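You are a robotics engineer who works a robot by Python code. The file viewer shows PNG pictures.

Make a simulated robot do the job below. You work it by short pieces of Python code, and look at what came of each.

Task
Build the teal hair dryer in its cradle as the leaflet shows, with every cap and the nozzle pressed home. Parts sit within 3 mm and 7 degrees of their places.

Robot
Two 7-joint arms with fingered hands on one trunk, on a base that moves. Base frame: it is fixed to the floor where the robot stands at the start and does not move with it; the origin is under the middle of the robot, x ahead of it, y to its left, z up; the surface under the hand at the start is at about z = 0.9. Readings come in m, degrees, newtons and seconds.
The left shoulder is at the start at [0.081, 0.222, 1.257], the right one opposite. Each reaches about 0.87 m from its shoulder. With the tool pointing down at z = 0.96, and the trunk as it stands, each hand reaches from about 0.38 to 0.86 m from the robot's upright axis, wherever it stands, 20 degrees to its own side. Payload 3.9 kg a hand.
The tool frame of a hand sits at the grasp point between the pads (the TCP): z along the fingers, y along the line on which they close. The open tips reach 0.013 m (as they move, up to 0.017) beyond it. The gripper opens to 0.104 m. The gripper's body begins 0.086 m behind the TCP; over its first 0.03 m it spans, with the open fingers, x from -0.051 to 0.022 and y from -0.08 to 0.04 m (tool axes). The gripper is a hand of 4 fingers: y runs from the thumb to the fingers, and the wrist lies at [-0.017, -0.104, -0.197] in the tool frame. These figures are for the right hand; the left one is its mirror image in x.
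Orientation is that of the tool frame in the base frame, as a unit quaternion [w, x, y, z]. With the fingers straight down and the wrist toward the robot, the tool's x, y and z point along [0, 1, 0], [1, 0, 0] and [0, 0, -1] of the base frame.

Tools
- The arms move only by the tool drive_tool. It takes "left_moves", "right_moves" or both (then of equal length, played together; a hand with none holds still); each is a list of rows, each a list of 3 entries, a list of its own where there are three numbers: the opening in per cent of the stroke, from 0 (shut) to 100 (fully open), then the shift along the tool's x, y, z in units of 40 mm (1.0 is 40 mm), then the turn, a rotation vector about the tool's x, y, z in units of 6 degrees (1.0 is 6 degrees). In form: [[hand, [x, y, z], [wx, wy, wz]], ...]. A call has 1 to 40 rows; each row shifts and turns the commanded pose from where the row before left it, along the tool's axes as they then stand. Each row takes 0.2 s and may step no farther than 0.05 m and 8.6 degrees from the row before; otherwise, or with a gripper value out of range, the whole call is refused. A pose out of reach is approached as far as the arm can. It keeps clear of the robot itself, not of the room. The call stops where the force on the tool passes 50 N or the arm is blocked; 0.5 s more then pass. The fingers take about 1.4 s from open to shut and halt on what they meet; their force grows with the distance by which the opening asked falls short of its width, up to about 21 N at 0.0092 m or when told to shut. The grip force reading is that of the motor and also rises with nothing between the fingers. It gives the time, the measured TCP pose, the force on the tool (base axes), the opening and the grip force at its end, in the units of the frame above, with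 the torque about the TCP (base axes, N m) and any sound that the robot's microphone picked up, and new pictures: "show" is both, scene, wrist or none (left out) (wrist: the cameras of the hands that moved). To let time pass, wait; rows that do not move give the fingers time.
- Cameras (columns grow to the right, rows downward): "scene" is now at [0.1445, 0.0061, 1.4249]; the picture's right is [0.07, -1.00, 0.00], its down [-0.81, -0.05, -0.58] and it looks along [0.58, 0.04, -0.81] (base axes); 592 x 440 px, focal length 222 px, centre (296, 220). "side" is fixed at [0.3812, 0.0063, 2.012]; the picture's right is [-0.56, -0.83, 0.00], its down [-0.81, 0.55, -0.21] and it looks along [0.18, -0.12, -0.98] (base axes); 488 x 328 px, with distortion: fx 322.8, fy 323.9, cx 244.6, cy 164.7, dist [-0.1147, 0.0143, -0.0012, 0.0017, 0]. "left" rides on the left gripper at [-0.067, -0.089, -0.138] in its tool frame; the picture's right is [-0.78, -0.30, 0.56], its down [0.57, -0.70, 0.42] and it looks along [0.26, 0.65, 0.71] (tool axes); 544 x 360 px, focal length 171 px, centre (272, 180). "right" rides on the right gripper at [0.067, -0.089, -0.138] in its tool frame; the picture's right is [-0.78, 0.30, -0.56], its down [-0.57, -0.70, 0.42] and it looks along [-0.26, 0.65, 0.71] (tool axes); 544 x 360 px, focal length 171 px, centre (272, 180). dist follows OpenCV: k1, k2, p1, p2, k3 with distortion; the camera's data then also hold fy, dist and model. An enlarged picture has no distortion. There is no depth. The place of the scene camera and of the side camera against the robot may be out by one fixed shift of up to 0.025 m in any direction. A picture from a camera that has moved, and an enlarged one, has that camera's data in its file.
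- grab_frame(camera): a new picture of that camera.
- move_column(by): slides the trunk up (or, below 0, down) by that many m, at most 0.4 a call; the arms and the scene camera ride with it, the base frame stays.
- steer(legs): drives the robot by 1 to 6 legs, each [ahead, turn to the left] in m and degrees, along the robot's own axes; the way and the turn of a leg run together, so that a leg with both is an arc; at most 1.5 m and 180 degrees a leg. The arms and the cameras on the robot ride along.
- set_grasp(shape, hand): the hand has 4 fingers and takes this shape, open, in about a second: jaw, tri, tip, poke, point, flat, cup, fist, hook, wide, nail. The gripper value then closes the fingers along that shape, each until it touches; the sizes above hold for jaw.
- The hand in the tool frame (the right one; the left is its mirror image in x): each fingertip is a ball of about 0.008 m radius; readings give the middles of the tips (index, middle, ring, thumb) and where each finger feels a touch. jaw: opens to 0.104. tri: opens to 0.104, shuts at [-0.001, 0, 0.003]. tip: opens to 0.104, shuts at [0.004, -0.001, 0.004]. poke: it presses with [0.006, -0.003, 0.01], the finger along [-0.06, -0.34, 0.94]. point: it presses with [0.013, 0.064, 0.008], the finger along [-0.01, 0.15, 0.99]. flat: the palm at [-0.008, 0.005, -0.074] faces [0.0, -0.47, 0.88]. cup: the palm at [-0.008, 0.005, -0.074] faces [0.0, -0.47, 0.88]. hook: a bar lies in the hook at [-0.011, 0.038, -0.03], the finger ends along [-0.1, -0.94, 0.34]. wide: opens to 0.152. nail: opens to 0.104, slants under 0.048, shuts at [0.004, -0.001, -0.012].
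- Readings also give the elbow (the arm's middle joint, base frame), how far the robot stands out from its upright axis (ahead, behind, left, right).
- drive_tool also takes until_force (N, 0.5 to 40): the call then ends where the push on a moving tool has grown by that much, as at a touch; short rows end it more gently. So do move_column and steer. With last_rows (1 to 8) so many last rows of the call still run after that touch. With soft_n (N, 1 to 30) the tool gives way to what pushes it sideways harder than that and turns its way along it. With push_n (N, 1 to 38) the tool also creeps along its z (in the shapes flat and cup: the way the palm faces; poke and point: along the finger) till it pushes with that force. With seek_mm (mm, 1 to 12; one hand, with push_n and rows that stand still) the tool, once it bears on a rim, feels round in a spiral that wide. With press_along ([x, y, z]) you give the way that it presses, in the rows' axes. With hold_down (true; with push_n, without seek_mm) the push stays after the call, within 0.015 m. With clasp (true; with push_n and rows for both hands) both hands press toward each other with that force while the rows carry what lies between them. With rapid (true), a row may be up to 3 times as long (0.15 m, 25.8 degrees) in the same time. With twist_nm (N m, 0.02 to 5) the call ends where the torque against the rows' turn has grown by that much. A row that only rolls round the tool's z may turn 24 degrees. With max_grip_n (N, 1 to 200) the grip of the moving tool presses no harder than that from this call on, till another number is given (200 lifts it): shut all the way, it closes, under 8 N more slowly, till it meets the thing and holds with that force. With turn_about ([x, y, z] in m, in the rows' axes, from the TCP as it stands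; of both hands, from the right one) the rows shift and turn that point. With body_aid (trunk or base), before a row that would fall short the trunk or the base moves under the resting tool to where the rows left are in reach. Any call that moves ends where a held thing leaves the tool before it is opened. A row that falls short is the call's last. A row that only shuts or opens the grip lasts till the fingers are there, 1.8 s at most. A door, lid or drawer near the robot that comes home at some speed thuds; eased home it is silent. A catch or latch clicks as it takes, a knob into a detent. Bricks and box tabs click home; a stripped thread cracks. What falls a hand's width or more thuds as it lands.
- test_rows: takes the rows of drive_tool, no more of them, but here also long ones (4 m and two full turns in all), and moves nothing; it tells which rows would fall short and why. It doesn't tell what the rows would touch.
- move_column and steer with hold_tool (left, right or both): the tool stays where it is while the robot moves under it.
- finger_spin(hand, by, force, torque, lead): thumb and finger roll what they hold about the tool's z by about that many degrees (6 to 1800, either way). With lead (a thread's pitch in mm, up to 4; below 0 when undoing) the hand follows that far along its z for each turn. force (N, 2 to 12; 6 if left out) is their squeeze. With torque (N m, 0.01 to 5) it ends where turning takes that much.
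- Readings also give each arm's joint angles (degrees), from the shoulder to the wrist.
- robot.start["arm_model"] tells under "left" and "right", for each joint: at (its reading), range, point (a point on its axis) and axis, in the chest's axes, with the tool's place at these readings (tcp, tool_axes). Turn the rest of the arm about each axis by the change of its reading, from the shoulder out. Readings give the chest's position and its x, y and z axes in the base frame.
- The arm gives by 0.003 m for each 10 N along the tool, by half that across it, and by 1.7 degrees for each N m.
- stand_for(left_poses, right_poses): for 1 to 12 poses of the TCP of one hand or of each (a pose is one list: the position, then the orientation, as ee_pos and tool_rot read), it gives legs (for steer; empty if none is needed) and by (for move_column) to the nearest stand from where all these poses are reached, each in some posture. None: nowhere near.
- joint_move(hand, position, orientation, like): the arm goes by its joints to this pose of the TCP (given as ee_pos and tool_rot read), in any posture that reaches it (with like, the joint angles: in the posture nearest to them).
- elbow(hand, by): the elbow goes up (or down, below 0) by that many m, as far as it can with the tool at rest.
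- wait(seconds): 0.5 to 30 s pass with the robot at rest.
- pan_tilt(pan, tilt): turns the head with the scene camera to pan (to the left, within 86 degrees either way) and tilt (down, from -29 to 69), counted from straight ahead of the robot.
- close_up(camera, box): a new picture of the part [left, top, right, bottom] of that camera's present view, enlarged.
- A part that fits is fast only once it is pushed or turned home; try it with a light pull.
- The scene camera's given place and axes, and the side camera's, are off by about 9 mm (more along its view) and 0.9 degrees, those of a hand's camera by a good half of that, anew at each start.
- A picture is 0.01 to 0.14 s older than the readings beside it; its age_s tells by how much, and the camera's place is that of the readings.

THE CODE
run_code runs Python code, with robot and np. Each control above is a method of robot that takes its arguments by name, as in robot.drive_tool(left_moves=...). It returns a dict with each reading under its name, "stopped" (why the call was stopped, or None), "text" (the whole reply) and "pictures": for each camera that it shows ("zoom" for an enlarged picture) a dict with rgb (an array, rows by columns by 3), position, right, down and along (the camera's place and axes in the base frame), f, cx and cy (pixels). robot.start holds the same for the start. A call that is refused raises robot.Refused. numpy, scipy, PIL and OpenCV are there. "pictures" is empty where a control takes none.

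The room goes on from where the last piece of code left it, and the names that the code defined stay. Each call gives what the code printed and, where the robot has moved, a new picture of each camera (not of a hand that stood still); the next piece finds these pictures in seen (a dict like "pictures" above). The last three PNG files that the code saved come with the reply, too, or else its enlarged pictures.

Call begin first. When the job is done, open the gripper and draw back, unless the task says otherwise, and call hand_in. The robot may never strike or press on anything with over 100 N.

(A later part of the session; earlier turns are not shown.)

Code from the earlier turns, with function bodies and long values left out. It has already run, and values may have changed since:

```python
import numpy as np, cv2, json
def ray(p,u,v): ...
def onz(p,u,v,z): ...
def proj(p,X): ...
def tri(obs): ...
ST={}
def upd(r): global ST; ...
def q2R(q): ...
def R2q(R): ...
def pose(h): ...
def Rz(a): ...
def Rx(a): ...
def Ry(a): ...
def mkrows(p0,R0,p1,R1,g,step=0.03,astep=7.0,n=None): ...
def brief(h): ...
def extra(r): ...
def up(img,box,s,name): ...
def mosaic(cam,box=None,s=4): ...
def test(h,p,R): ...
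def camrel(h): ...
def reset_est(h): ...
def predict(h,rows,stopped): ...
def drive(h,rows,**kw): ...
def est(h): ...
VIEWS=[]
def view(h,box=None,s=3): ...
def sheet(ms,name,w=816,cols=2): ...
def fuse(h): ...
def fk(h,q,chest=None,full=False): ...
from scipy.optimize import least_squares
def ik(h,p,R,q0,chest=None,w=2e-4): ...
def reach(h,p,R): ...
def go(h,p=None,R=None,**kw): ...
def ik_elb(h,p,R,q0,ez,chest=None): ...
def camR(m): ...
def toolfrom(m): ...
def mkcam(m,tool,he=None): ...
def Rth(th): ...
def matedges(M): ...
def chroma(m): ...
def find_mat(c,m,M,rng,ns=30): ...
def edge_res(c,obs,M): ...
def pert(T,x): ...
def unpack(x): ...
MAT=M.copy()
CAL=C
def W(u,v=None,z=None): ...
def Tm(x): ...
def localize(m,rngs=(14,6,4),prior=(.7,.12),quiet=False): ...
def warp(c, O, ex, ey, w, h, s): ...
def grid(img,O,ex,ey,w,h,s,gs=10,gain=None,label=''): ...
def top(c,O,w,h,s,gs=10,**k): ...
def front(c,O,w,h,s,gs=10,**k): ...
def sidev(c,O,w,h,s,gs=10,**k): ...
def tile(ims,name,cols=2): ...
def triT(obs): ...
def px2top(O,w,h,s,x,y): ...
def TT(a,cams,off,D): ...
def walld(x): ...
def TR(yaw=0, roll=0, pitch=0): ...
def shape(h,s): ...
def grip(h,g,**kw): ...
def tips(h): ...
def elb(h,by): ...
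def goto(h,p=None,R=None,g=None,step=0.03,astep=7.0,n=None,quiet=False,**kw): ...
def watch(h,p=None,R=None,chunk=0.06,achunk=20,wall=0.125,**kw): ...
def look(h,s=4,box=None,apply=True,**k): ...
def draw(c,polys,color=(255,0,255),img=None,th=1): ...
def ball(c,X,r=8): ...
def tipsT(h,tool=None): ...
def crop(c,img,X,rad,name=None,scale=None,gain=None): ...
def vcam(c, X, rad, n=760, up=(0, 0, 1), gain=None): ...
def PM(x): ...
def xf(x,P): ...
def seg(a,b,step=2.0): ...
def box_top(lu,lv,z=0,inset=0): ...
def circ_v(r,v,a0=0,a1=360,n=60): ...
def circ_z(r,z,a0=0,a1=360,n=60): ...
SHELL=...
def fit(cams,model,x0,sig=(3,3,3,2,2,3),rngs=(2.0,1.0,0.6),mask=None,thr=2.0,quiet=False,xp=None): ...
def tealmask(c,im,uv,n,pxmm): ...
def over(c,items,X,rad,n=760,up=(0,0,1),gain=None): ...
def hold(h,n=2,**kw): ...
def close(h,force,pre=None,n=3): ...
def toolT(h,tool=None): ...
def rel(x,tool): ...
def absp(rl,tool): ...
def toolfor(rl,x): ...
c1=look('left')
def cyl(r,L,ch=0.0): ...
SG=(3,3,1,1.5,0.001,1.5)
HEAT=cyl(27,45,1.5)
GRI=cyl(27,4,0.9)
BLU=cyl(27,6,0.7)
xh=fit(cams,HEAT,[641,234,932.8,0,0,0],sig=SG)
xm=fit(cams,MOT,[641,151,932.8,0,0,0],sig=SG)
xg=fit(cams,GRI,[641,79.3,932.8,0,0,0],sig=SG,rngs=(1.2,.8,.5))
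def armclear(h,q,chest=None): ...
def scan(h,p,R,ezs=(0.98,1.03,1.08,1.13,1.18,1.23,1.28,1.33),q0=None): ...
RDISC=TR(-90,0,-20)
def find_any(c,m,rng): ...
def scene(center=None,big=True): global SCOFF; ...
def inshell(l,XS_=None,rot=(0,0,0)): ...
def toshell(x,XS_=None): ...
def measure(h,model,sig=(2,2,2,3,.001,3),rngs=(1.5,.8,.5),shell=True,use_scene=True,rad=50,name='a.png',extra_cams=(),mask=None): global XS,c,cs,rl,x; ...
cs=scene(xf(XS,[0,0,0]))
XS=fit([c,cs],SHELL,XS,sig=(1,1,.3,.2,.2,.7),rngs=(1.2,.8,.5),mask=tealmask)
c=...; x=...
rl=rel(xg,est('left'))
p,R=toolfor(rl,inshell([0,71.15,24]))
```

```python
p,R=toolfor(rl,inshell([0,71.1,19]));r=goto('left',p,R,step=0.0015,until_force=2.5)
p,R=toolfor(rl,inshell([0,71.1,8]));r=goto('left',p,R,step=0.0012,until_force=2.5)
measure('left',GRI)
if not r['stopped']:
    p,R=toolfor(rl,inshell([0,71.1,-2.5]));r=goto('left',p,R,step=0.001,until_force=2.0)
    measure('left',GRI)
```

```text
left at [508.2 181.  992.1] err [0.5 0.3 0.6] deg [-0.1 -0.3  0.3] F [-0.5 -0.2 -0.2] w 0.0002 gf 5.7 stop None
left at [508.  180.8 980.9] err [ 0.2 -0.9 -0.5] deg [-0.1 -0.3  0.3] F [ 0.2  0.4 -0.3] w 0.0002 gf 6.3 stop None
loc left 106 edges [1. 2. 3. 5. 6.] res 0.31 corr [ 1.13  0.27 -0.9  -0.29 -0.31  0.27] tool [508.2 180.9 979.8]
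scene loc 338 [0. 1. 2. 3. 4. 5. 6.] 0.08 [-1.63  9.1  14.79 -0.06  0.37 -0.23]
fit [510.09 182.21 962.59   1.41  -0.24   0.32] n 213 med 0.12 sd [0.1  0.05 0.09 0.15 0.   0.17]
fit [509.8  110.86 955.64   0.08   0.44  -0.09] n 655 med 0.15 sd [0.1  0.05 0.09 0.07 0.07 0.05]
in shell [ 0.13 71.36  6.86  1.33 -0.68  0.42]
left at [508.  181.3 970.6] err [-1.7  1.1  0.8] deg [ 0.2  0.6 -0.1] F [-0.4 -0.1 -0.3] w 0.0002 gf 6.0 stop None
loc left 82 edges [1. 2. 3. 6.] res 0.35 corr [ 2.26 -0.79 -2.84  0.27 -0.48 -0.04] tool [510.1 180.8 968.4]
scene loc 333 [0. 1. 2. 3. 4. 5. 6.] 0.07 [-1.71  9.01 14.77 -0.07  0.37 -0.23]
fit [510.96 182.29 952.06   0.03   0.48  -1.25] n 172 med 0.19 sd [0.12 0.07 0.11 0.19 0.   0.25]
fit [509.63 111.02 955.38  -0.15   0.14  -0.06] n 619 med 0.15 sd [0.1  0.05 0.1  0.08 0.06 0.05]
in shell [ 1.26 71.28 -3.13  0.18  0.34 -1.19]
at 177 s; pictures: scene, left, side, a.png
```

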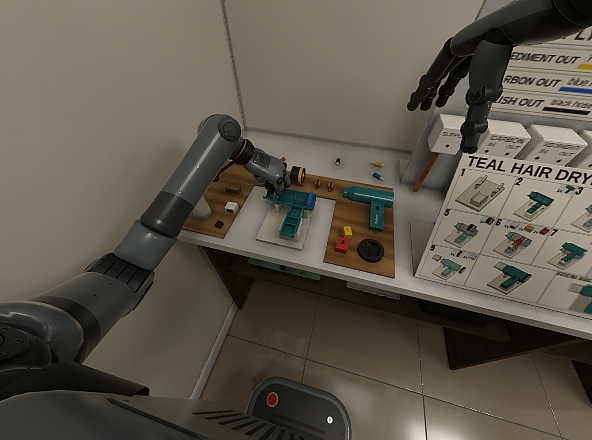

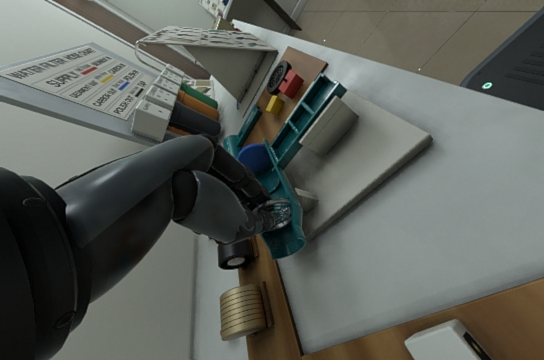

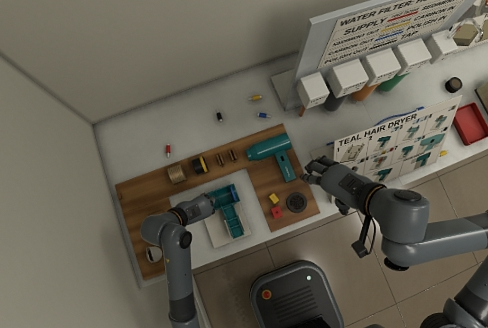

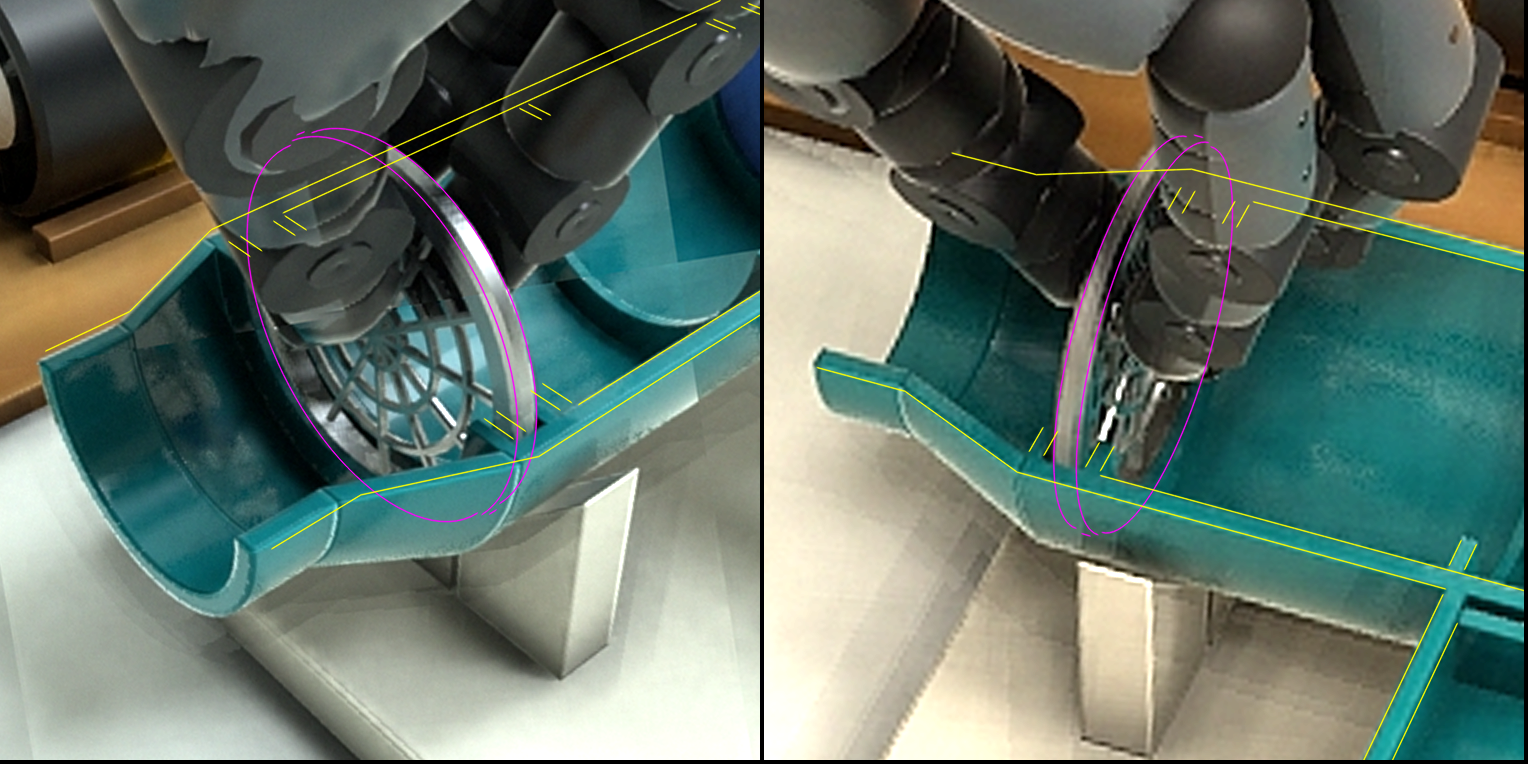

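```python
reset_est('left');p,R=est('left');r=goto('left',p-[0,0,0.003],step=0.0006,until_force=2.0)
grip('left',10);grip('left',20);hold('left',1)
p,R=est('left');goto('left',p+[0,0,0.05],step=0.008,until_force=3)
def localize(m,rngs=(12,6,4),prior=(.7,.12),quiet=False,drop=()):
    t0=toolfrom(m);y=np.zeros(6);pr=np.repeat(prior,3)
    for rng in rngs:
        rng=rng*m['f']/513
        c=mkcam(m,pert(t0,y));ob=find_mat(c,m,MAT,rng,ns=50)
        ob=ob[~np.isin(ob[:,0],drop)]
        if len(ob)<5: break
        # each edge may be off as a whole by about 0.3 mm
        E=matedges(MAT);pxmm=np.array([c['f']/1000/max(.05,((E[int(e)][0]+E[int(e)][1])/2-c['position'])@c['along']) for e in ob[:,0]])
        cnt=np.array([(ob[:,0]==e).sum() for e in ob[:,0]]);wt=1/np.sqrt(0.5**2+cnt*(0.12*pxmm)**2)
        def f(y):
            r=edge_res(mkcam(m,pert(t0,y)),ob,MAT);s=rng/6
            return np.r_[np.sign(r)*np.sqrt(2*np.log1p((r/s)**2/2))*s*wt,y/pr]
        y=least_squares(f,y).x
    c=mkcam(m,pert(t0,y))
    if not quiet and len(ob):
        r=edge_res(c,ob,MAT);print('loc',m['cam'],{int(e):(int((ob[:,0]==e).sum()),round(float(np.median(r[ob[:,0]==e])),1)) for e in np.unique(ob[:,0])},'corr',y.round(2),'tool',Tm(c['toolc'][0]).round(1))
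    return c
for m in VIEWS[-3:]: localize(m);m.pop('ch');m.pop('lum')
watch('left',W(560,200,1035),TR(-45,0,-10),chunk=0.04,achunk=15)
watch('left',W(600,233,1030),TR(0),chunk=0.04,achunk=15)
c=look('left');cs=scene(xf(XS,[0,30,0]));XS=fit([c,cs],SHELL,[509.6,110.9,955.7,0,0,-.1],sig=(1,1,.3,.2,.2,.7),rngs=(1.2,.8,.5),mask=tealmask)
x=fit([c,cs],GRI,inshell([0,71.1,-0.8]),sig=(1,1,1,2,.001,2),rngs=(1.2,.8,.5));print(toshell(x).round(2))
tile([over(k,[(x,GRI),(XS,SHELL)],xf(XS,[0,30,0]),80,760) for k in(c,cs)],'a.png',2)
```

```text
left at [506.7 182.1 971. ] err [ 0.1 -0.1  2.7] deg [0. 0. 0.] F [-0.3  0.8  1.9] w 0.0002 gf 5.5 stop stopped in row 5 (left hand): the force on the tool changed by as much as was asked; the commanded pose now lies on the row's line, as far along as the tool got
left at [ 507.4  181.4 1021.2] err [-0.4 -1.1 -0.5] deg [0. 0. 0.] F [-0.2 -0.4  0. ] w 0.0219 gf 0.0 stop None
loc left {1: (42, 0.1), 2: (16, 0.1), 3: (34, 0.2), 5: (13, 0.1), 6: (5, 0.2)} corr [ 0.48  0.02 -0.04  0.1   0.03 -0.05] tool [508.4 181.8 996.1]
loc left {1: (41, 0.2), 2: (16, 0.1), 3: (32, -2.3), 5: (12, -0.1), 6: (4, -0.1)} corr [ 0.33  0.11  0.08 -0.12 -0.14  0.09] tool [507.5 180.6 980.8]
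loc left {1: (41, -0.0), 2: (16, 0.1), 3: (5, -6.4), 5: (12, -0.1), 6: (4, 0.1)} corr [ 0.34 -0.02  0.6  -0.03  0.08 -0.  ] tool [508.  181.1 971.9]
left at [ 560.2  200.  1035.1] err [0.8 0.  0.4] deg [ 0.2 -0.  -0.1] F [ 0.3 -0.5  0.3] w 0.0219 gf 0.1 stop None
   q [30.8, 30.6, -5.7, 99.9, 49.7, -80.5, -22.6] elbow [ 155.  327. 1057.] wall 0.148 chest z 1.2517 out [0.706, 0.241, 0.424, 0.509]
left at [ 599.8  233.1 1030.2] err [-1.1  0.7  0.8] deg [ 0.1 -0.1  0.2] F [-0.4 -0.3  0.1] w 0.0219 gf 0.1 stop None
   q [37.9, 25.1, -9.9, 88.8, 20.9, -84.9, 19.5] elbow [ 186.  294. 1071.] wall 0.181 chest z 1.2517 out [0.752, 0.241, 0.389, 0.509]
loc left {1: (23, -0.2), 2: (50, -0.3), 6: (32, -0.2), 7: (14, -0.3)} corr [-1.05 -0.06  1.16  0.05 -0.    0.03] tool [ 598.6  232.5 1031.2]
scene loc 325 [0. 1. 2. 3. 4. 5. 6.] 0.07 [-1.49  9.1  14.84 -0.05  0.35 -0.22]
fit [509.15 110.93 955.94  -0.05   0.12   0.08] n 752 med 0.13 sd [0.04 0.04 0.06 0.06 0.08 0.03]
fit [509.07 182.19 955.4    0.95   0.12  -0.  ] n 247 med 0.2 sd [0.16 0.07 0.22 0.14 0.   0.15]
[ 0.02 71.26 -0.48  1.   -0.   -0.08]
at 191 s; pictures: scene, left, side, a.png
```

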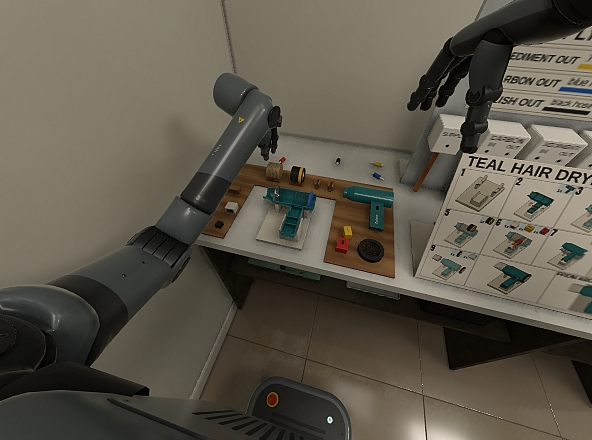

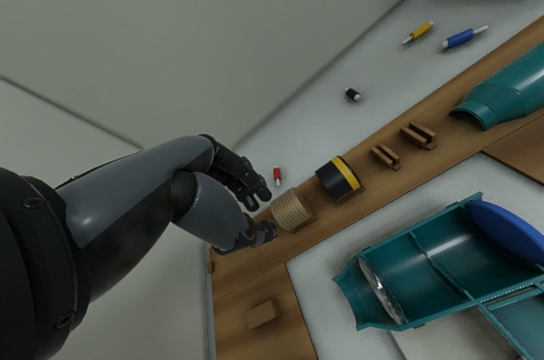

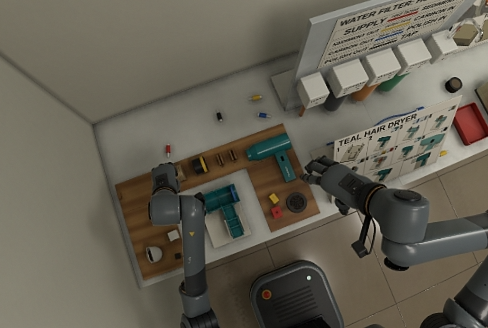

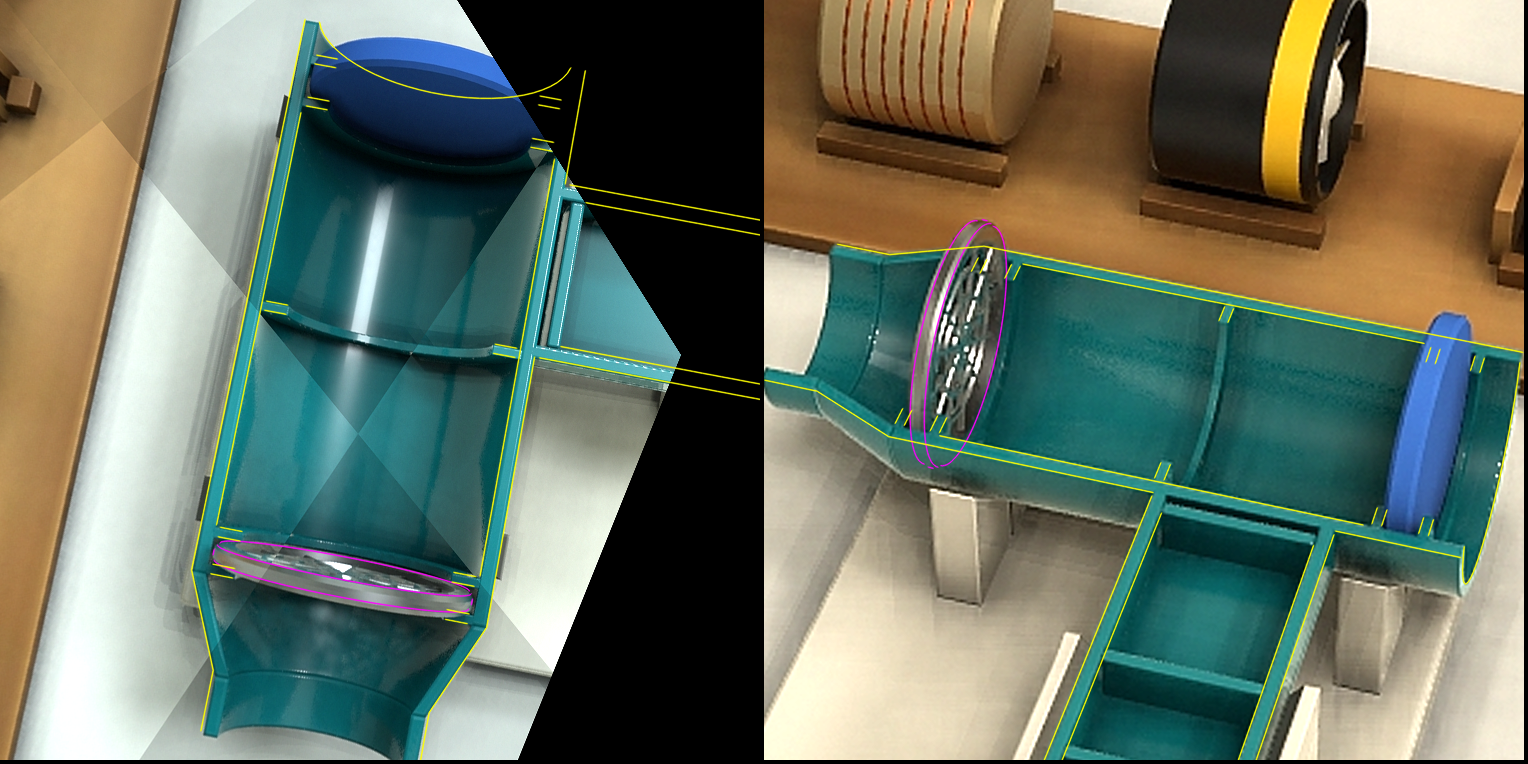

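```python
xh[3]=xh[5]=0;xm[3]=xm[5]=0;xh[2]=xm[2]=933
grip('left',70)
go('left',W(641.2,233.3,985),TR(0),step=0.012)
c=look('left');x=fit([c],HEAT,xh,sig=(2,2,.3,.3,.001,1),rngs=(1.5,.8,.5))
if np.abs(x-xh)[:2].max()<1.5:
    go('left',W(641.2,233.3,946),TR(0),step=0.005,until_force=3)
    c=look('left');x=fit([c],HEAT,xh,sig=(2,2,.3,.3,.001,1),rngs=(1.5,.8,.5))
print(tipsT('left'))
tile([over(c,[(x,HEAT)],(640,233,940),60,900)],'a.png',1)
```

```text
left at [641.3 233.4 984.7] err [ 0.5  0.6 -1.6] deg [-0.2 -0.1 -0.4] F [-0.7  0.7 -0.4] w 0.0718 gf 0.1 stop None
   q [42.3, 23.4, -12.4, 73.3, 21.4, -74.1, 17.2] elbow [0.2607, 0.2261, 1.0811] chest z 1.2517
loc left {1: (10, -0.0), 2: (50, -0.2), 6: (27, -0.2), 7: (1, 0.2)} corr [-0.38 -0.39 -0.07 -0.08 -0.02 -0.13] tool [641.  232.9 984.5]
fit [640.33 233.99 933.37   0.85   0.     0.65] n 187 med 0.15 sd [0.12 0.09 0.22 0.18 0.   0.19]
left at [641.5 233.3 945.8] err [ 1.4 -0.2 -1.3] deg [0.1 0.2 0.2] F [-0.4 -0.1  0.2] w 0.0718 gf 0.0 stop None
   q [40.5, 22.2, -13.7, 70.1, 19.7, -69.3, 17.7] elbow [0.2545, 0.2265, 1.0719] chest z 1.2517
loc left {1: (1, 0.3), 2: (47, -0.1), 6: (24, 0.0)} corr [-0.01  0.57  0.35  0.05  0.01  0.01] tool [641.6 234.  946.2]
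fit [640.52 234.5  933.23   0.44   0.     0.9 ] n 178 med 0.14 sd [0.14 0.1  0.2  0.17 0.   0.17]
[[ 685.1126  222.5759  942.2429]
 [ 685.998   245.0756  942.7813]
 [ 634.8828  263.639  1000.0017]
 [ 595.7055  234.813   943.1173]]
at 195 s; pictures: scene, left, side, a.png
```

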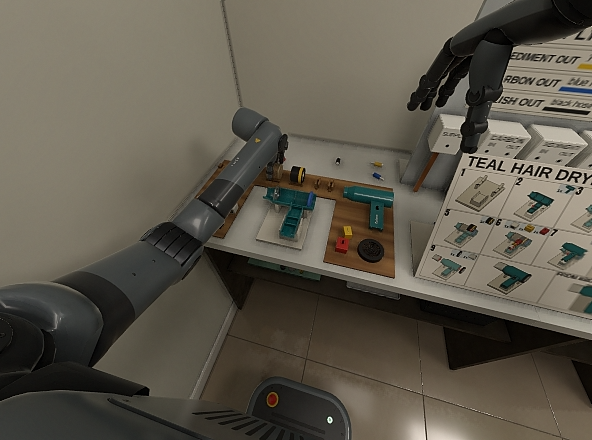

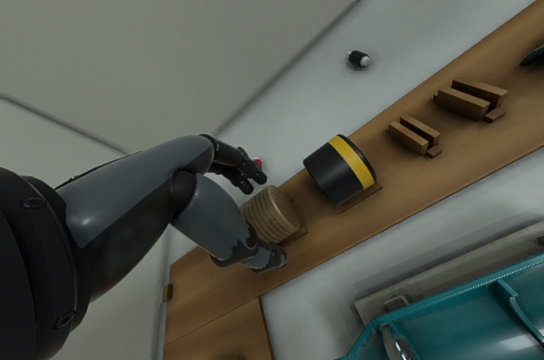

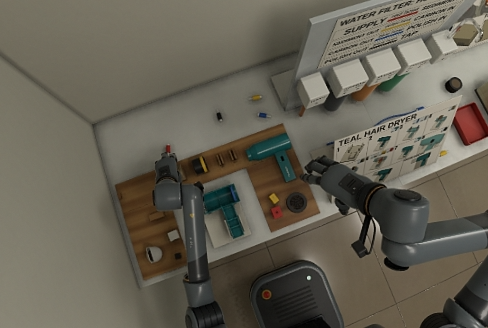

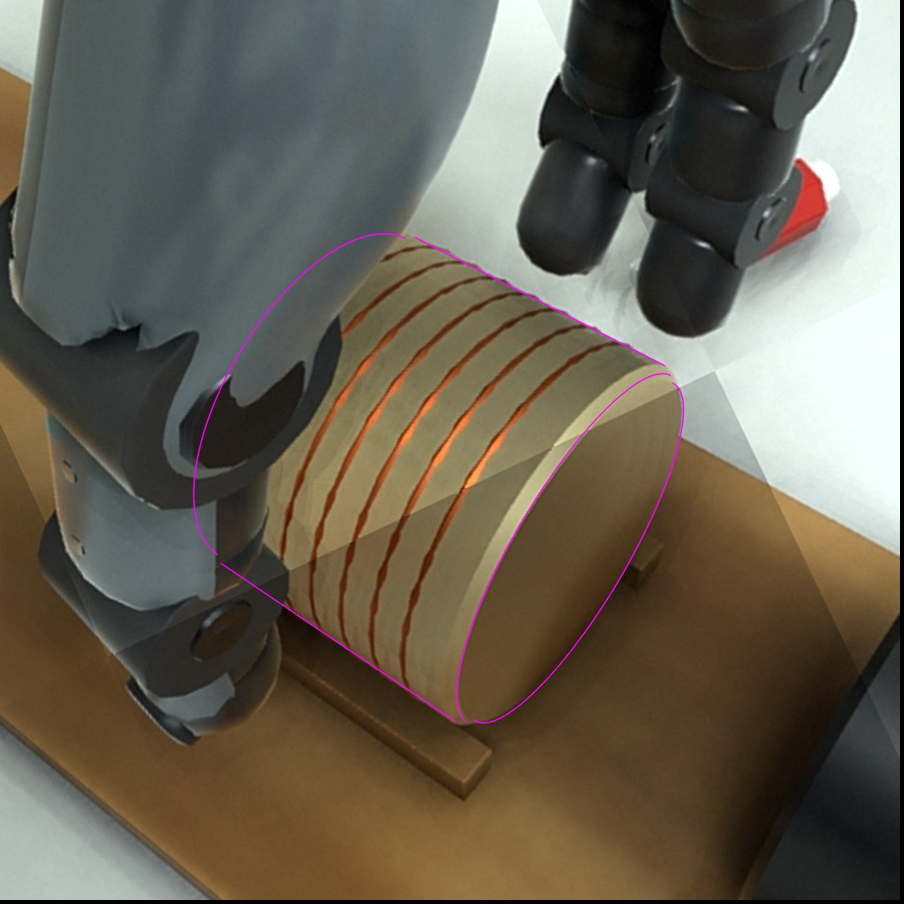

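```python
def revolve(prof,extra_rings=(),axis='v'):
    # convex body of revolution about v; prof: list of (r,v) from -v to +v; ends are flat
    prof=np.array(prof,float);N=[np.array([0,-1.])]
    for a,b in zip(prof[:-1],prof[1:]): d=b-a;N.append(np.array([d[1],-d[0]])/np.linalg.norm(d))
    N.append(np.array([0,1.]))
    th=np.radians(np.arange(0,361,4));er=np.c_[np.cos(th),0*th,np.sin(th)];ev=np.array([0,1.,0])
    def runs(P,ok):
        out=[];i=0
        while i<len(ok):
            j=i
            while j<len(ok) and ok[j]: j+=1
            if j-i>1: out.append(P[i:j])
            i=j+1
        return out
    def mod(x,c):
        t,R=PM(x);o=R.T@(Tm(c['position'])-t);out=[]
        def facing(P,n): d=o-P;return ((n[0]*er+n[1]*ev)*d).sum(1)/np.linalg.norm(d,axis=1)
        for i,(r,v) in enumerate(prof):
            P=r*er+v*ev;fa,fb=facing(P,N[i]),facing(P,N[i+1])
            ok=(np.maximum(fa,fb)>0.02)&((np.minimum(fa,fb)<0)|(np.minimum(fa,fb)>0.35))
            out+=runs(P,ok)
        for r,v in extra_rings:
            P=r*er+v*ev;out+=runs(P,facing(P,(1,0))>0.25)
        for i,(a,b) in enumerate(zip(prof[:-1],prof[1:])):
            if np.linalg.norm(b-a)<3: continue
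            n=N[i+1];D=np.hypot(o[0],o[2]);k=(n[0]*a[0]+n[1]*(a[1]-o[1]))/(n[0]*D)
            if abs(k)<1:
                for s in(1,-1):
                    an=np.arctan2(o[2],o[0])+s*np.arccos(k);e=np.array([np.cos(an),0,np.sin(an)]);out.append(seg(a[0]*e+a[1]*ev,b[0]*e+b[1]*ev,1))
        return out
    return mod
def cyl(r,L,ch,rings=()): return revolve([(r-ch,-L/2),(r,-L/2+ch),(r,L/2-ch),(r-ch,L/2)],[(r,v) for v in rings])
for L in(44,45,46):
  for ch in(1.2,1.8): print(L,ch,end=' ');fit([c,c1,CAL[0],CAL[1],CAL[9],CAL[11],CAL[14]],cyl(27,L,ch),xh,sig=SG,rngs=(1,.6))
for L in(41,42,43):
  for ch in(1.2,1.8): print(L,ch,end=' ');fit([c,c1,CAL[0],CAL[1],CAL[9],CAL[11],CAL[14]],cyl(27,L,ch),xm,sig=SG,rngs=(1,.6))
HEAT=cyl(27,45,1.8)
rl=rel(xh+[0,0.4,0,0,0,0],est('left'))
close('left',9,pre=56,n=3)
p,R=est('left');goto('left',p+[0,0,0.015],step=0.003)
measure('left',HEAT,sig=(2,2,2,3,.001,3),rngs=(2.2,1.3,.8,.5),shell=False,rad=50);print(tipsT('left')[[0,1,3]]-x[:3])
```

```text
44 1.2 fit [640.32 233.55 933.9   -0.01   0.     0.09] n 1252 med 0.16 sd [0.07 0.04 0.08 0.08 0.   0.08]
44 1.8 fit [640.1  233.51 934.17   0.54  -0.     0.37] n 1218 med 0.17 sd [0.06 0.04 0.08 0.09 0.   0.1 ]
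45 1.2 fit [640.69 233.96 933.48   0.23  -0.     0.34] n 1224 med 0.18 sd [0.08 0.04 0.09 0.09 0.   0.08]
45 1.8 fit [640.38 233.77 933.84   0.18   0.     0.02] n 1254 med 0.16 sd [0.07 0.04 0.08 0.08 0.   0.08]
46 1.2 fit [641.15 234.01 932.92   1.41  -0.     1.2 ] n 1156 med 0.18 sd [0.08 0.04 0.09 0.09 0.   0.08]
46 1.8 fit [640.48 234.2  933.71   0.25   0.     0.14] n 1194 med 0.16 sd [0.08 0.04 0.09 0.08 0.   0.08]
41 1.2 fit [640.22 150.71 933.65  -0.23   0.    -0.1 ] n 1162 med 0.12 sd [0.06 0.03 0.07 0.08 0.   0.08]
41 1.8 fit [640.29 150.78 933.56  -0.93   0.    -0.59] n 1189 med 0.14 sd [0.07 0.03 0.08 0.08 0.   0.08]
42 1.2 fit [640.48 150.83 933.32   0.49   0.     0.61] n 1244 med 0.16 sd [0.07 0.03 0.09 0.09 0.   0.09]
42 1.8 fit [640.33 150.67 933.5   -0.38   0.    -0.27] n 1126 med 0.15 sd [0.07 0.03 0.08 0.1  0.   0.09]
43 1.2 fit [640.78 151.03 932.99   1.3    0.     1.74] n 1158 med 0.16 sd [0.08 0.04 0.09 0.09 0.   0.08]
43 1.8 fit [640.75 151.17 933.     0.75   0.     1.07] n 1177 med 0.18 sd [0.08 0.03 0.1  0.1  0.   0.09]
closed w 0.0449 gf 9.3 F [ 0.4 -0.9  0.5] tips [[-8.6, 30.1, 3.4], [11.2, 29.2, 4.4], [30.4, -6.8, -60.9], [0.8, -33.5, 3.0]] None
left_touch [[-0.0083, 0.0236, 0.005], [0.0106, 0.0242, 0.0056], None, [0.0001, -0.0268, 0.0039]]
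left at [642.1 233.7 960.8] err [ 1.5 -0.3 -0.5] deg [-0.1  0.1  0.1] F [-0.4 -0.9 -0.5] w 0.0448 gf 9.4 stop None
loc left {1: (9, -0.1), 2: (48, -0.3), 6: (25, -0.2)} corr [-0.44 -0.13  0.58 -0.03 -0.02 -0.  ] tool [641.8 233.2 961.3]
scene loc 306 [0. 1. 2. 3. 4. 5. 6.] 0.09 [-1.43  9.11 14.79 -0.06  0.35 -0.22]
fit [640.01 233.46 948.52   0.06   0.02   0.61] n 344 med 0.13 sd [0.13 0.08 0.14 0.14 0.   0.16]
[[ 32.0599 -10.245    8.3496]
 [ 30.9351  10.9536   8.3794]
 [-31.7496   0.4783   9.8959]]
at 200 s; pictures: scene, left, side, a.png
```

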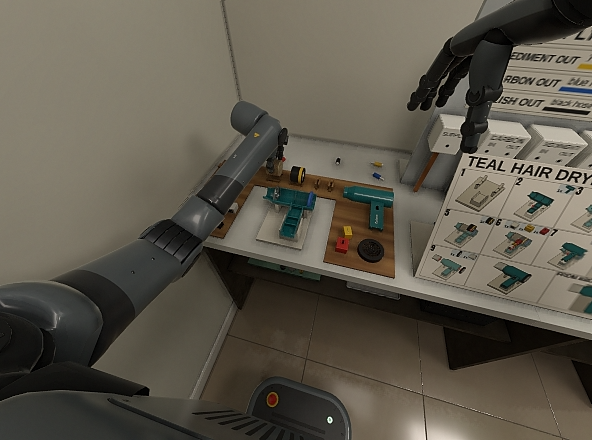

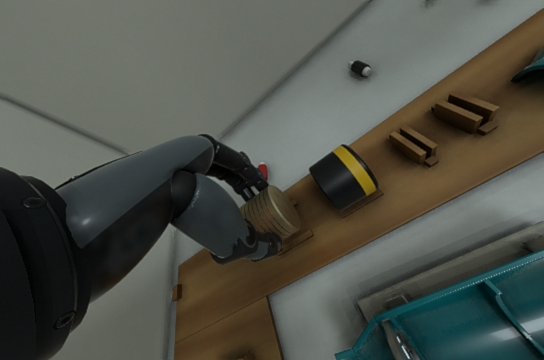

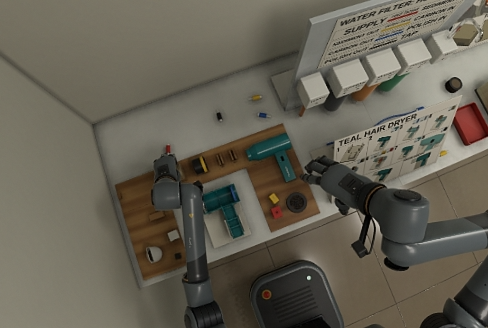

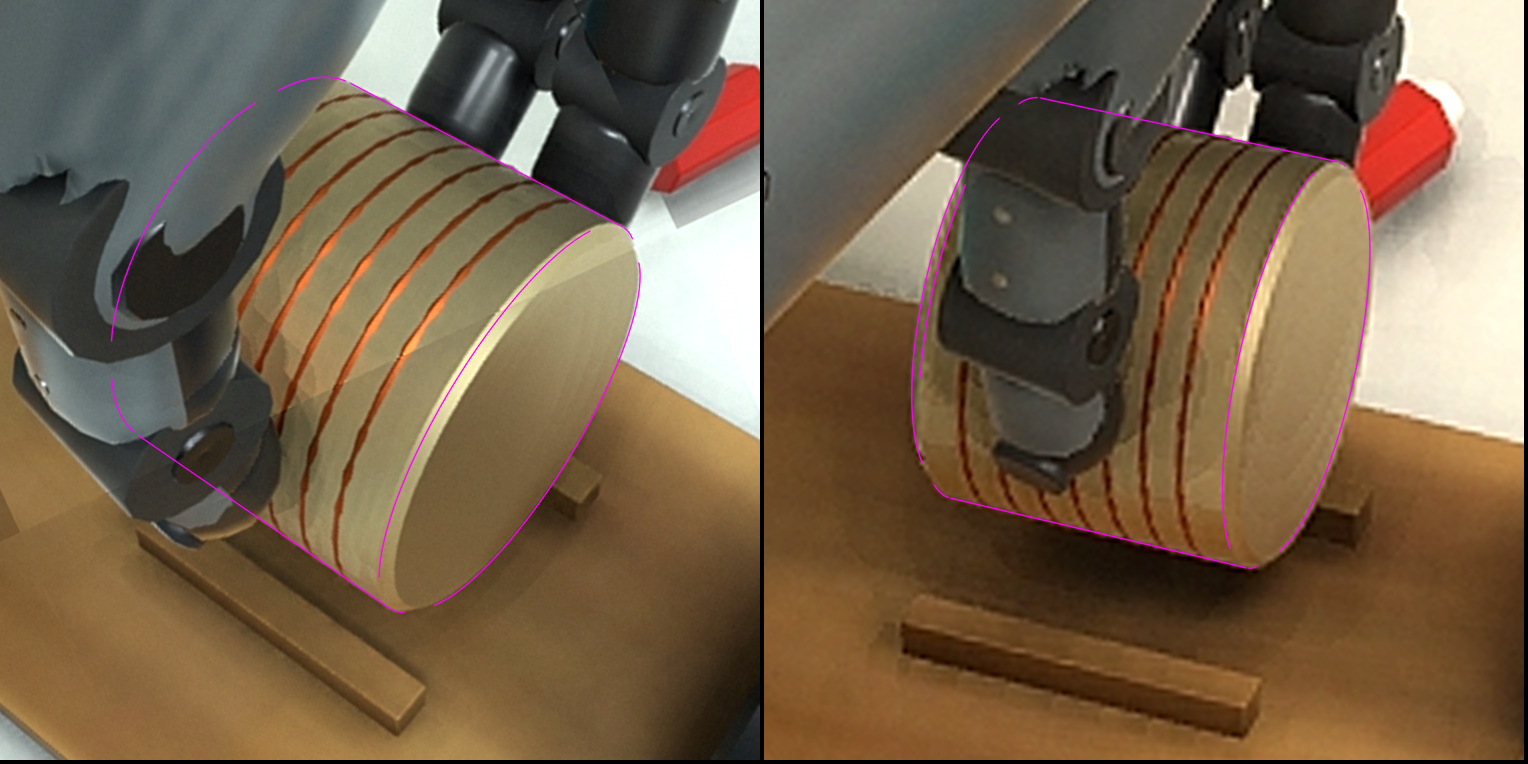

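```python
HEAT=cyl(27,44.6,1.5);MOT=cyl(27,41.4,1.3)
p,R=est('left');goto('left',p+[0,0,0.07],step=0.012)
p,R=toolfor(rl,inshell([0,43.1,62]));watch('left',p,R,chunk=0.05,step=0.015)
measure('left',HEAT)
p,R=toolfor(rl,inshell([0,43.0,23]));goto('left',p,R,step=0.003,until_force=2.5)
measure('left',HEAT,rad=60)
```

```text
left at [ 641.9  233.1 1031.5] err [ 0.4 -0.2  0.7] deg [-0.  -0.   0.1] F [ 0.6 -0.6 -0.9] w 0.0448 gf 8.7 stop None
left at [ 511.2  153.9 1030.7] err [0.9 0.6 0.1] deg [-0.   0.1  0.2] F [ 0.7  0.2 -0.7] w 0.0448 gf 9.4 stop None
   q [27.7, 19.1, -15.7, 110.2, 12.2, -95.8, 27.9] elbow [ 141.  270. 1022.] wall 0.205 chest z 1.2517 out [0.673, 0.241, 0.364, 0.51]
loc left {1: (31, -0.1), 2: (27, 0.1), 3: (24, -0.2), 5: (9, -0.2), 6: (26, 0.1), 7: (29, -0.1)} corr [-0.25  0.08  0.81  0.07  0.04  0.06] tool [ 511.   153.8 1031. ]
scene loc 303 [0. 2. 3. 4. 5. 6. 7.] 0.07 [-1.73  9.14 14.92 -0.06  0.38 -0.24]
fit [ 509.17  153.99 1017.93   -0.97    0.17   -0.37] n 303 med 0.14 sd [0.14 0.08 0.17 0.16 0.   0.15]
fit [509.12 111.18 955.86  -0.03   0.05  -0.01] n 698 med 0.15 sd [0.07 0.05 0.1  0.08 0.09 0.04]
in shell [-0.01 42.78 62.09 -0.94  0.12 -0.36]
left at [511.2 154.  991.8] err [ 1.2  1.1 -0.7] deg [-0.3 -0.1 -0.2] F [-0.1  0.3 -0.2] w 0.0448 gf 9.1 stop None
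loc left {1: (26, 0.2), 2: (26, 0.1), 3: (16, -0.1), 5: (5, -0.4), 6: (25, 0.1), 7: (28, 0.1)} corr [-0.11 -0.08  0.85 -0.15  0.09 -0.16] tool [510.9 153.8 992.5]
scene loc 325 [0. 2. 3. 4. 5. 6. 7.] 0.07 [-1.79  9.22 14.93 -0.06  0.38 -0.23]
fit [509.14 154.17 979.19  -0.12   0.02  -0.15] n 279 med 0.15 sd [0.15 0.08 0.2  0.17 0.   0.16]
fit [509.42 111.27 955.64   0.04  -0.04   0.02] n 666 med 0.13 sd [0.08 0.05 0.11 0.09 0.09 0.04]
in shell [-0.25 42.92 23.52 -0.16  0.06 -0.17]
at 209 s; pictures: scene, left, side, a.png
```

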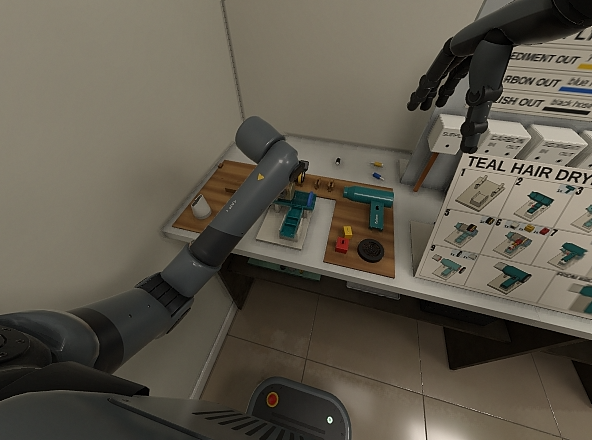

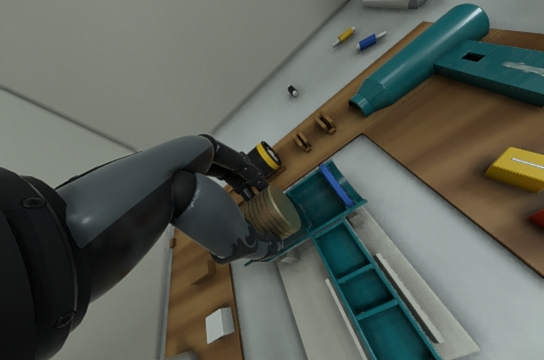

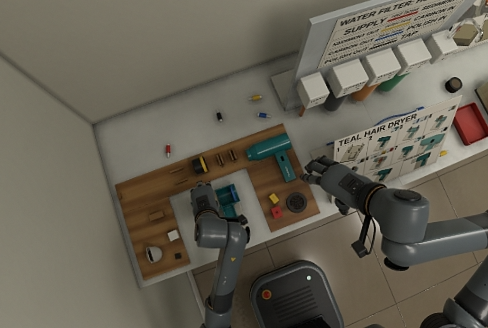

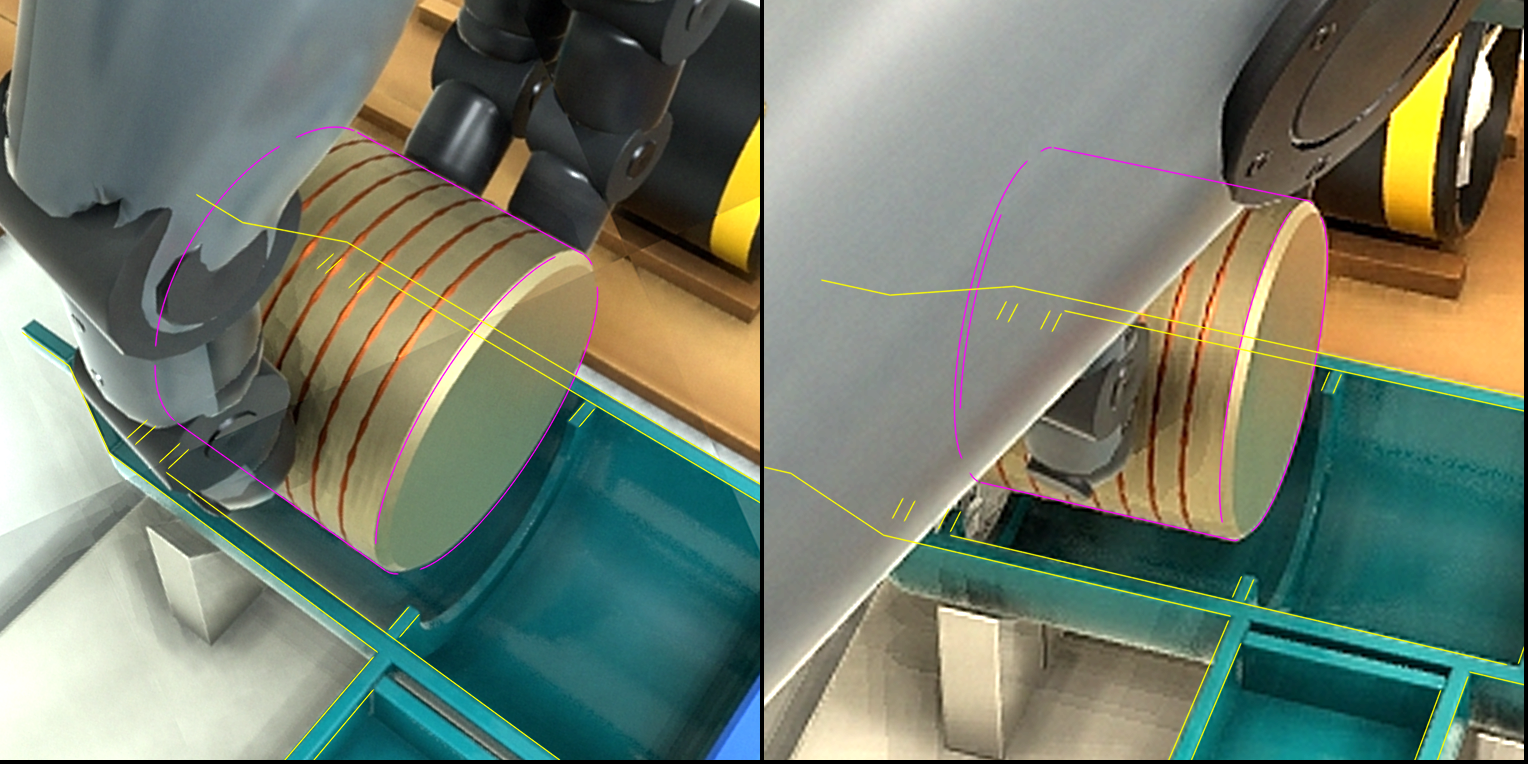

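```python
p,R=toolfor(rl,inshell([0,43.05,-2.5]));r=goto('left',p,R,step=0.0012,until_force=3)
measure('left',HEAT,rad=60);print(ST.get('left_touch'))
```

```text
left at [511.2 155.9 967.4] err [0.  1.9 0.9] deg [ 0.2 -0.2  0.3] F [-0.3  0.5  0.9] w 0.0445 gf 9.3 stop stopped in row 22 (left hand): the force on the tool changed by as much as was asked; the commanded pose now lies on the row's line, as far along as the tool got
loc left {1: (24, 0.3), 2: (22, -4.3), 3: (6, 0.5), 6: (26, 0.1), 7: (27, 0.1)} corr [-0.6  -0.47  0.85 -0.04  0.14 -0.11] tool [510.6 154.5 968.6]
scene loc 327 [0. 2. 3. 4. 5. 6. 7.] 0.06 [-1.83  9.14 14.9  -0.06  0.38 -0.24]
fit [507.38 154.69 956.98   0.43  -0.07   0.04] n 229 med 0.12 sd [0.16 0.09 0.23 0.15 0.   0.16]
fit [509.67 112.17 955.28   0.11   0.55   0.16] n 617 med 0.18 sd [0.11 0.05 0.15 0.11 0.12 0.04]
in shell [-2.18 42.54  1.6   0.32 -0.62 -0.12]
[[-0.0084, 0.0243, 0.0047], [0.0111, 0.025, 0.0054], None, [0.0008, -0.0272, 0.0044]]
at 214 s; pictures: scene, left, side, a.png
```

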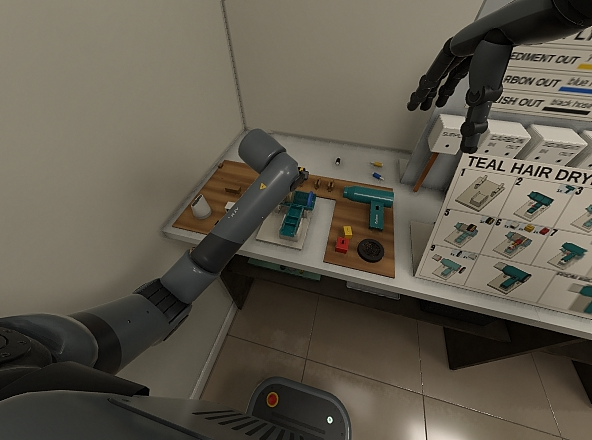

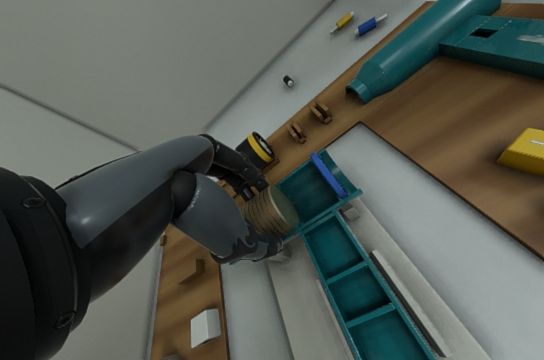

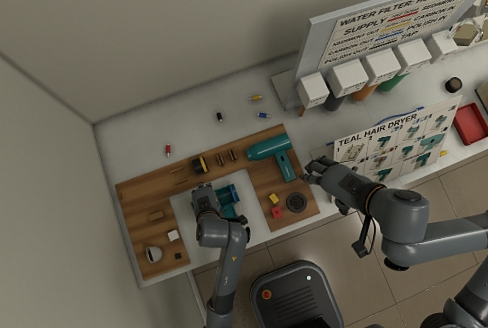

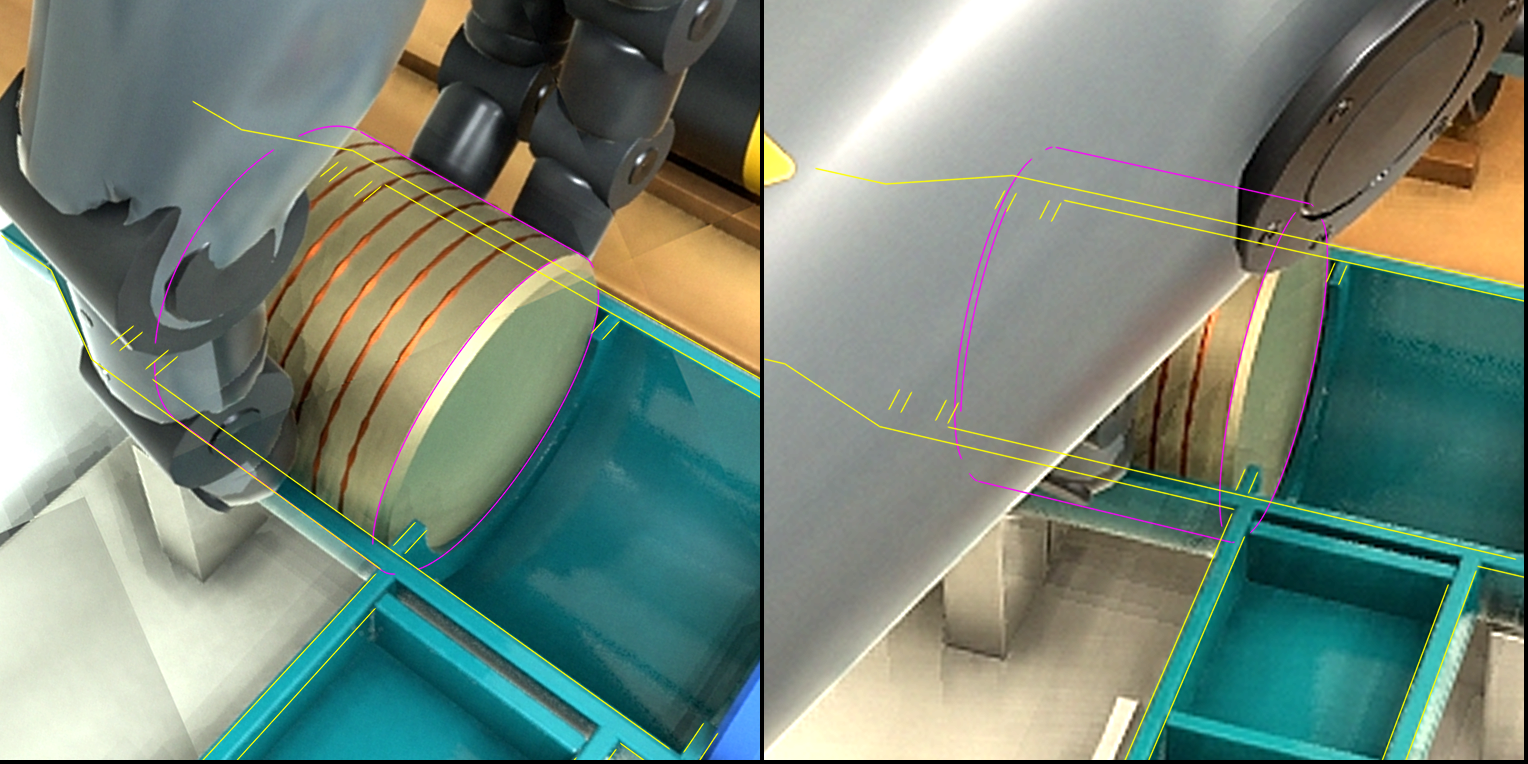

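```python
XS=np.array([509.3,111.2,955.7,0,0,0]);XS0=XS.copy()
grip('left',52);grip('left',64);hold('left',1)
p,R=est('left');goto('left',p+[0,0,0.06],step=0.008,until_force=3)
grip('left',70)
watch('left',W(600,190,1030),TR(0))
c=look('left');cs=scene(xf(XS,[0,30,0]));XS=fit([c,cs],SHELL,XS,sig=(1,1,.3,.2,.2,.7),rngs=(1.2,.8,.5),mask=tealmask)
x=fit([c,cs],HEAT,inshell([0,43,-0.6]),sig=(1,1,1,2,.001,2),rngs=(1.2,.8,.5));print(toshell(x).round(2))
tile([over(k,[(x,HEAT),(XS,SHELL)],xf(XS,[0,30,0]),80,760) for k in(c,cs)],'b.png',2)
go('left',W(641.6,150.2,985),TR(0),step=0.015)
c=look('left');x=fit([c],MOT,xm,sig=(2,2,.3,.3,.001,1),rngs=(1.5,.8,.5))
if np.abs(x-xm)[:2].max()<1.5:
    go('left',W(641.6,150.2,946.3),TR(0),step=0.005,until_force=3)
    c=look('left');x=fit([c],MOT,xm,sig=(2,2,.3,.3,.001,1),rngs=(1.5,.8,.5))
print(tipsT('left'))
tile([over(c,[(x,MOT)],(640,150,940),60,760)],'a.png',1)
```

```text
left at [ 510.9  155.  1027.6] err [-0.  -0.5 -1.5] deg [0.  0.  0.1] F [ 0.   0.  -0.8] w 0.0675 gf 0.0 stop None
left at [ 600.3  190.  1029.8] err [ 1.7 -0.1 -1.1] deg [ 0.1 -0.1  0. ] F [0.1 0.  0.1] w 0.0752 gf 0.2 stop None
   q [39.4, 20.9, -12.6, 88.2, 17.1, -85.9, 22.4] elbow [ 193.  270. 1066.] wall 0.205 chest z 1.2517 out [0.77, 0.241, 0.365, 0.509]
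loc left {1: (20, -0.2), 2: (45, -0.1), 6: (34, 0.0), 7: (11, -0.0)} corr [-0.38 -0.58 -0.04  0.05 -0.02 -0.08] tool [ 600.1  189.2 1029.4]
scene loc 333 [0. 1. 2. 3. 4. 5. 6. 7.] 0.09 [-1.83  8.9  14.95 -0.08  0.38 -0.22]
fit [508.93 111.58 956.02  -0.13   0.13   0.17] n 670 med 0.17 sd [0.04 0.05 0.07 0.07 0.09 0.04]
fit [508.47 154.98 955.03   1.55   0.13  -0.05] n 337 med 0.16 sd [0.04 0.05 0.09 0.14 0.   0.15]
[-0.33 43.4  -0.88  1.69 -0.   -0.22]
left at [641.6 150.2 985. ] err [-0.  -0.  -0.1] deg [ 0.2 -0.1  0. ] F [0.3 0.6 0.3] w 0.0752 gf 0.0 stop None
   q [44.7, 16.5, -17.5, 72.9, 14.5, -75.6, 25.0] elbow [0.2589, 0.1867, 1.0757] chest z 1.2517
loc left {1: (6, 0.1), 2: (49, -0.2), 6: (36, -0.1)} corr [-0.24  0.24  0.76  0.06 -0.02 -0.06] tool [641.1 150.  985.4]
fit [640.34 151.25 933.4   -0.14   0.    -0.04] n 169 med 0.07 sd [0.12 0.08 0.21 0.14 0.   0.17]
left at [641.8 150.1 946.1] err [ 0.9 -0.4 -0.8] deg [-0.3 -0.  -0.1] F [ 0.1 -0.3  0.1] w 0.0752 gf 0.1 stop None
   q [42.5, 15.7, -18.3, 69.9, 13.7, -70.5, 25.2] elbow [0.2522, 0.1851, 1.0699] chest z 1.2517
loc left {1: (4, -0.0), 2: (50, -0.3), 6: (36, -0.2)} corr [-0.22  0.04  1.02 -0.08 -0.02  0.04] tool [641.5 150.5 947.3]
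fit [640.39 151.15 933.43  -0.15   0.     0.04] n 152 med 0.05 sd [0.14 0.09 0.2  0.14 0.   0.18]
[[ 685.0714  139.4082  943.3924]
 [ 685.3735  161.3109  944.003 ]
 [ 634.6238  180.5529 1001.4787]
 [ 595.6718  150.2237  944.3671]]
at 226 s; pictures: scene, left, side, b.png, a.png
```

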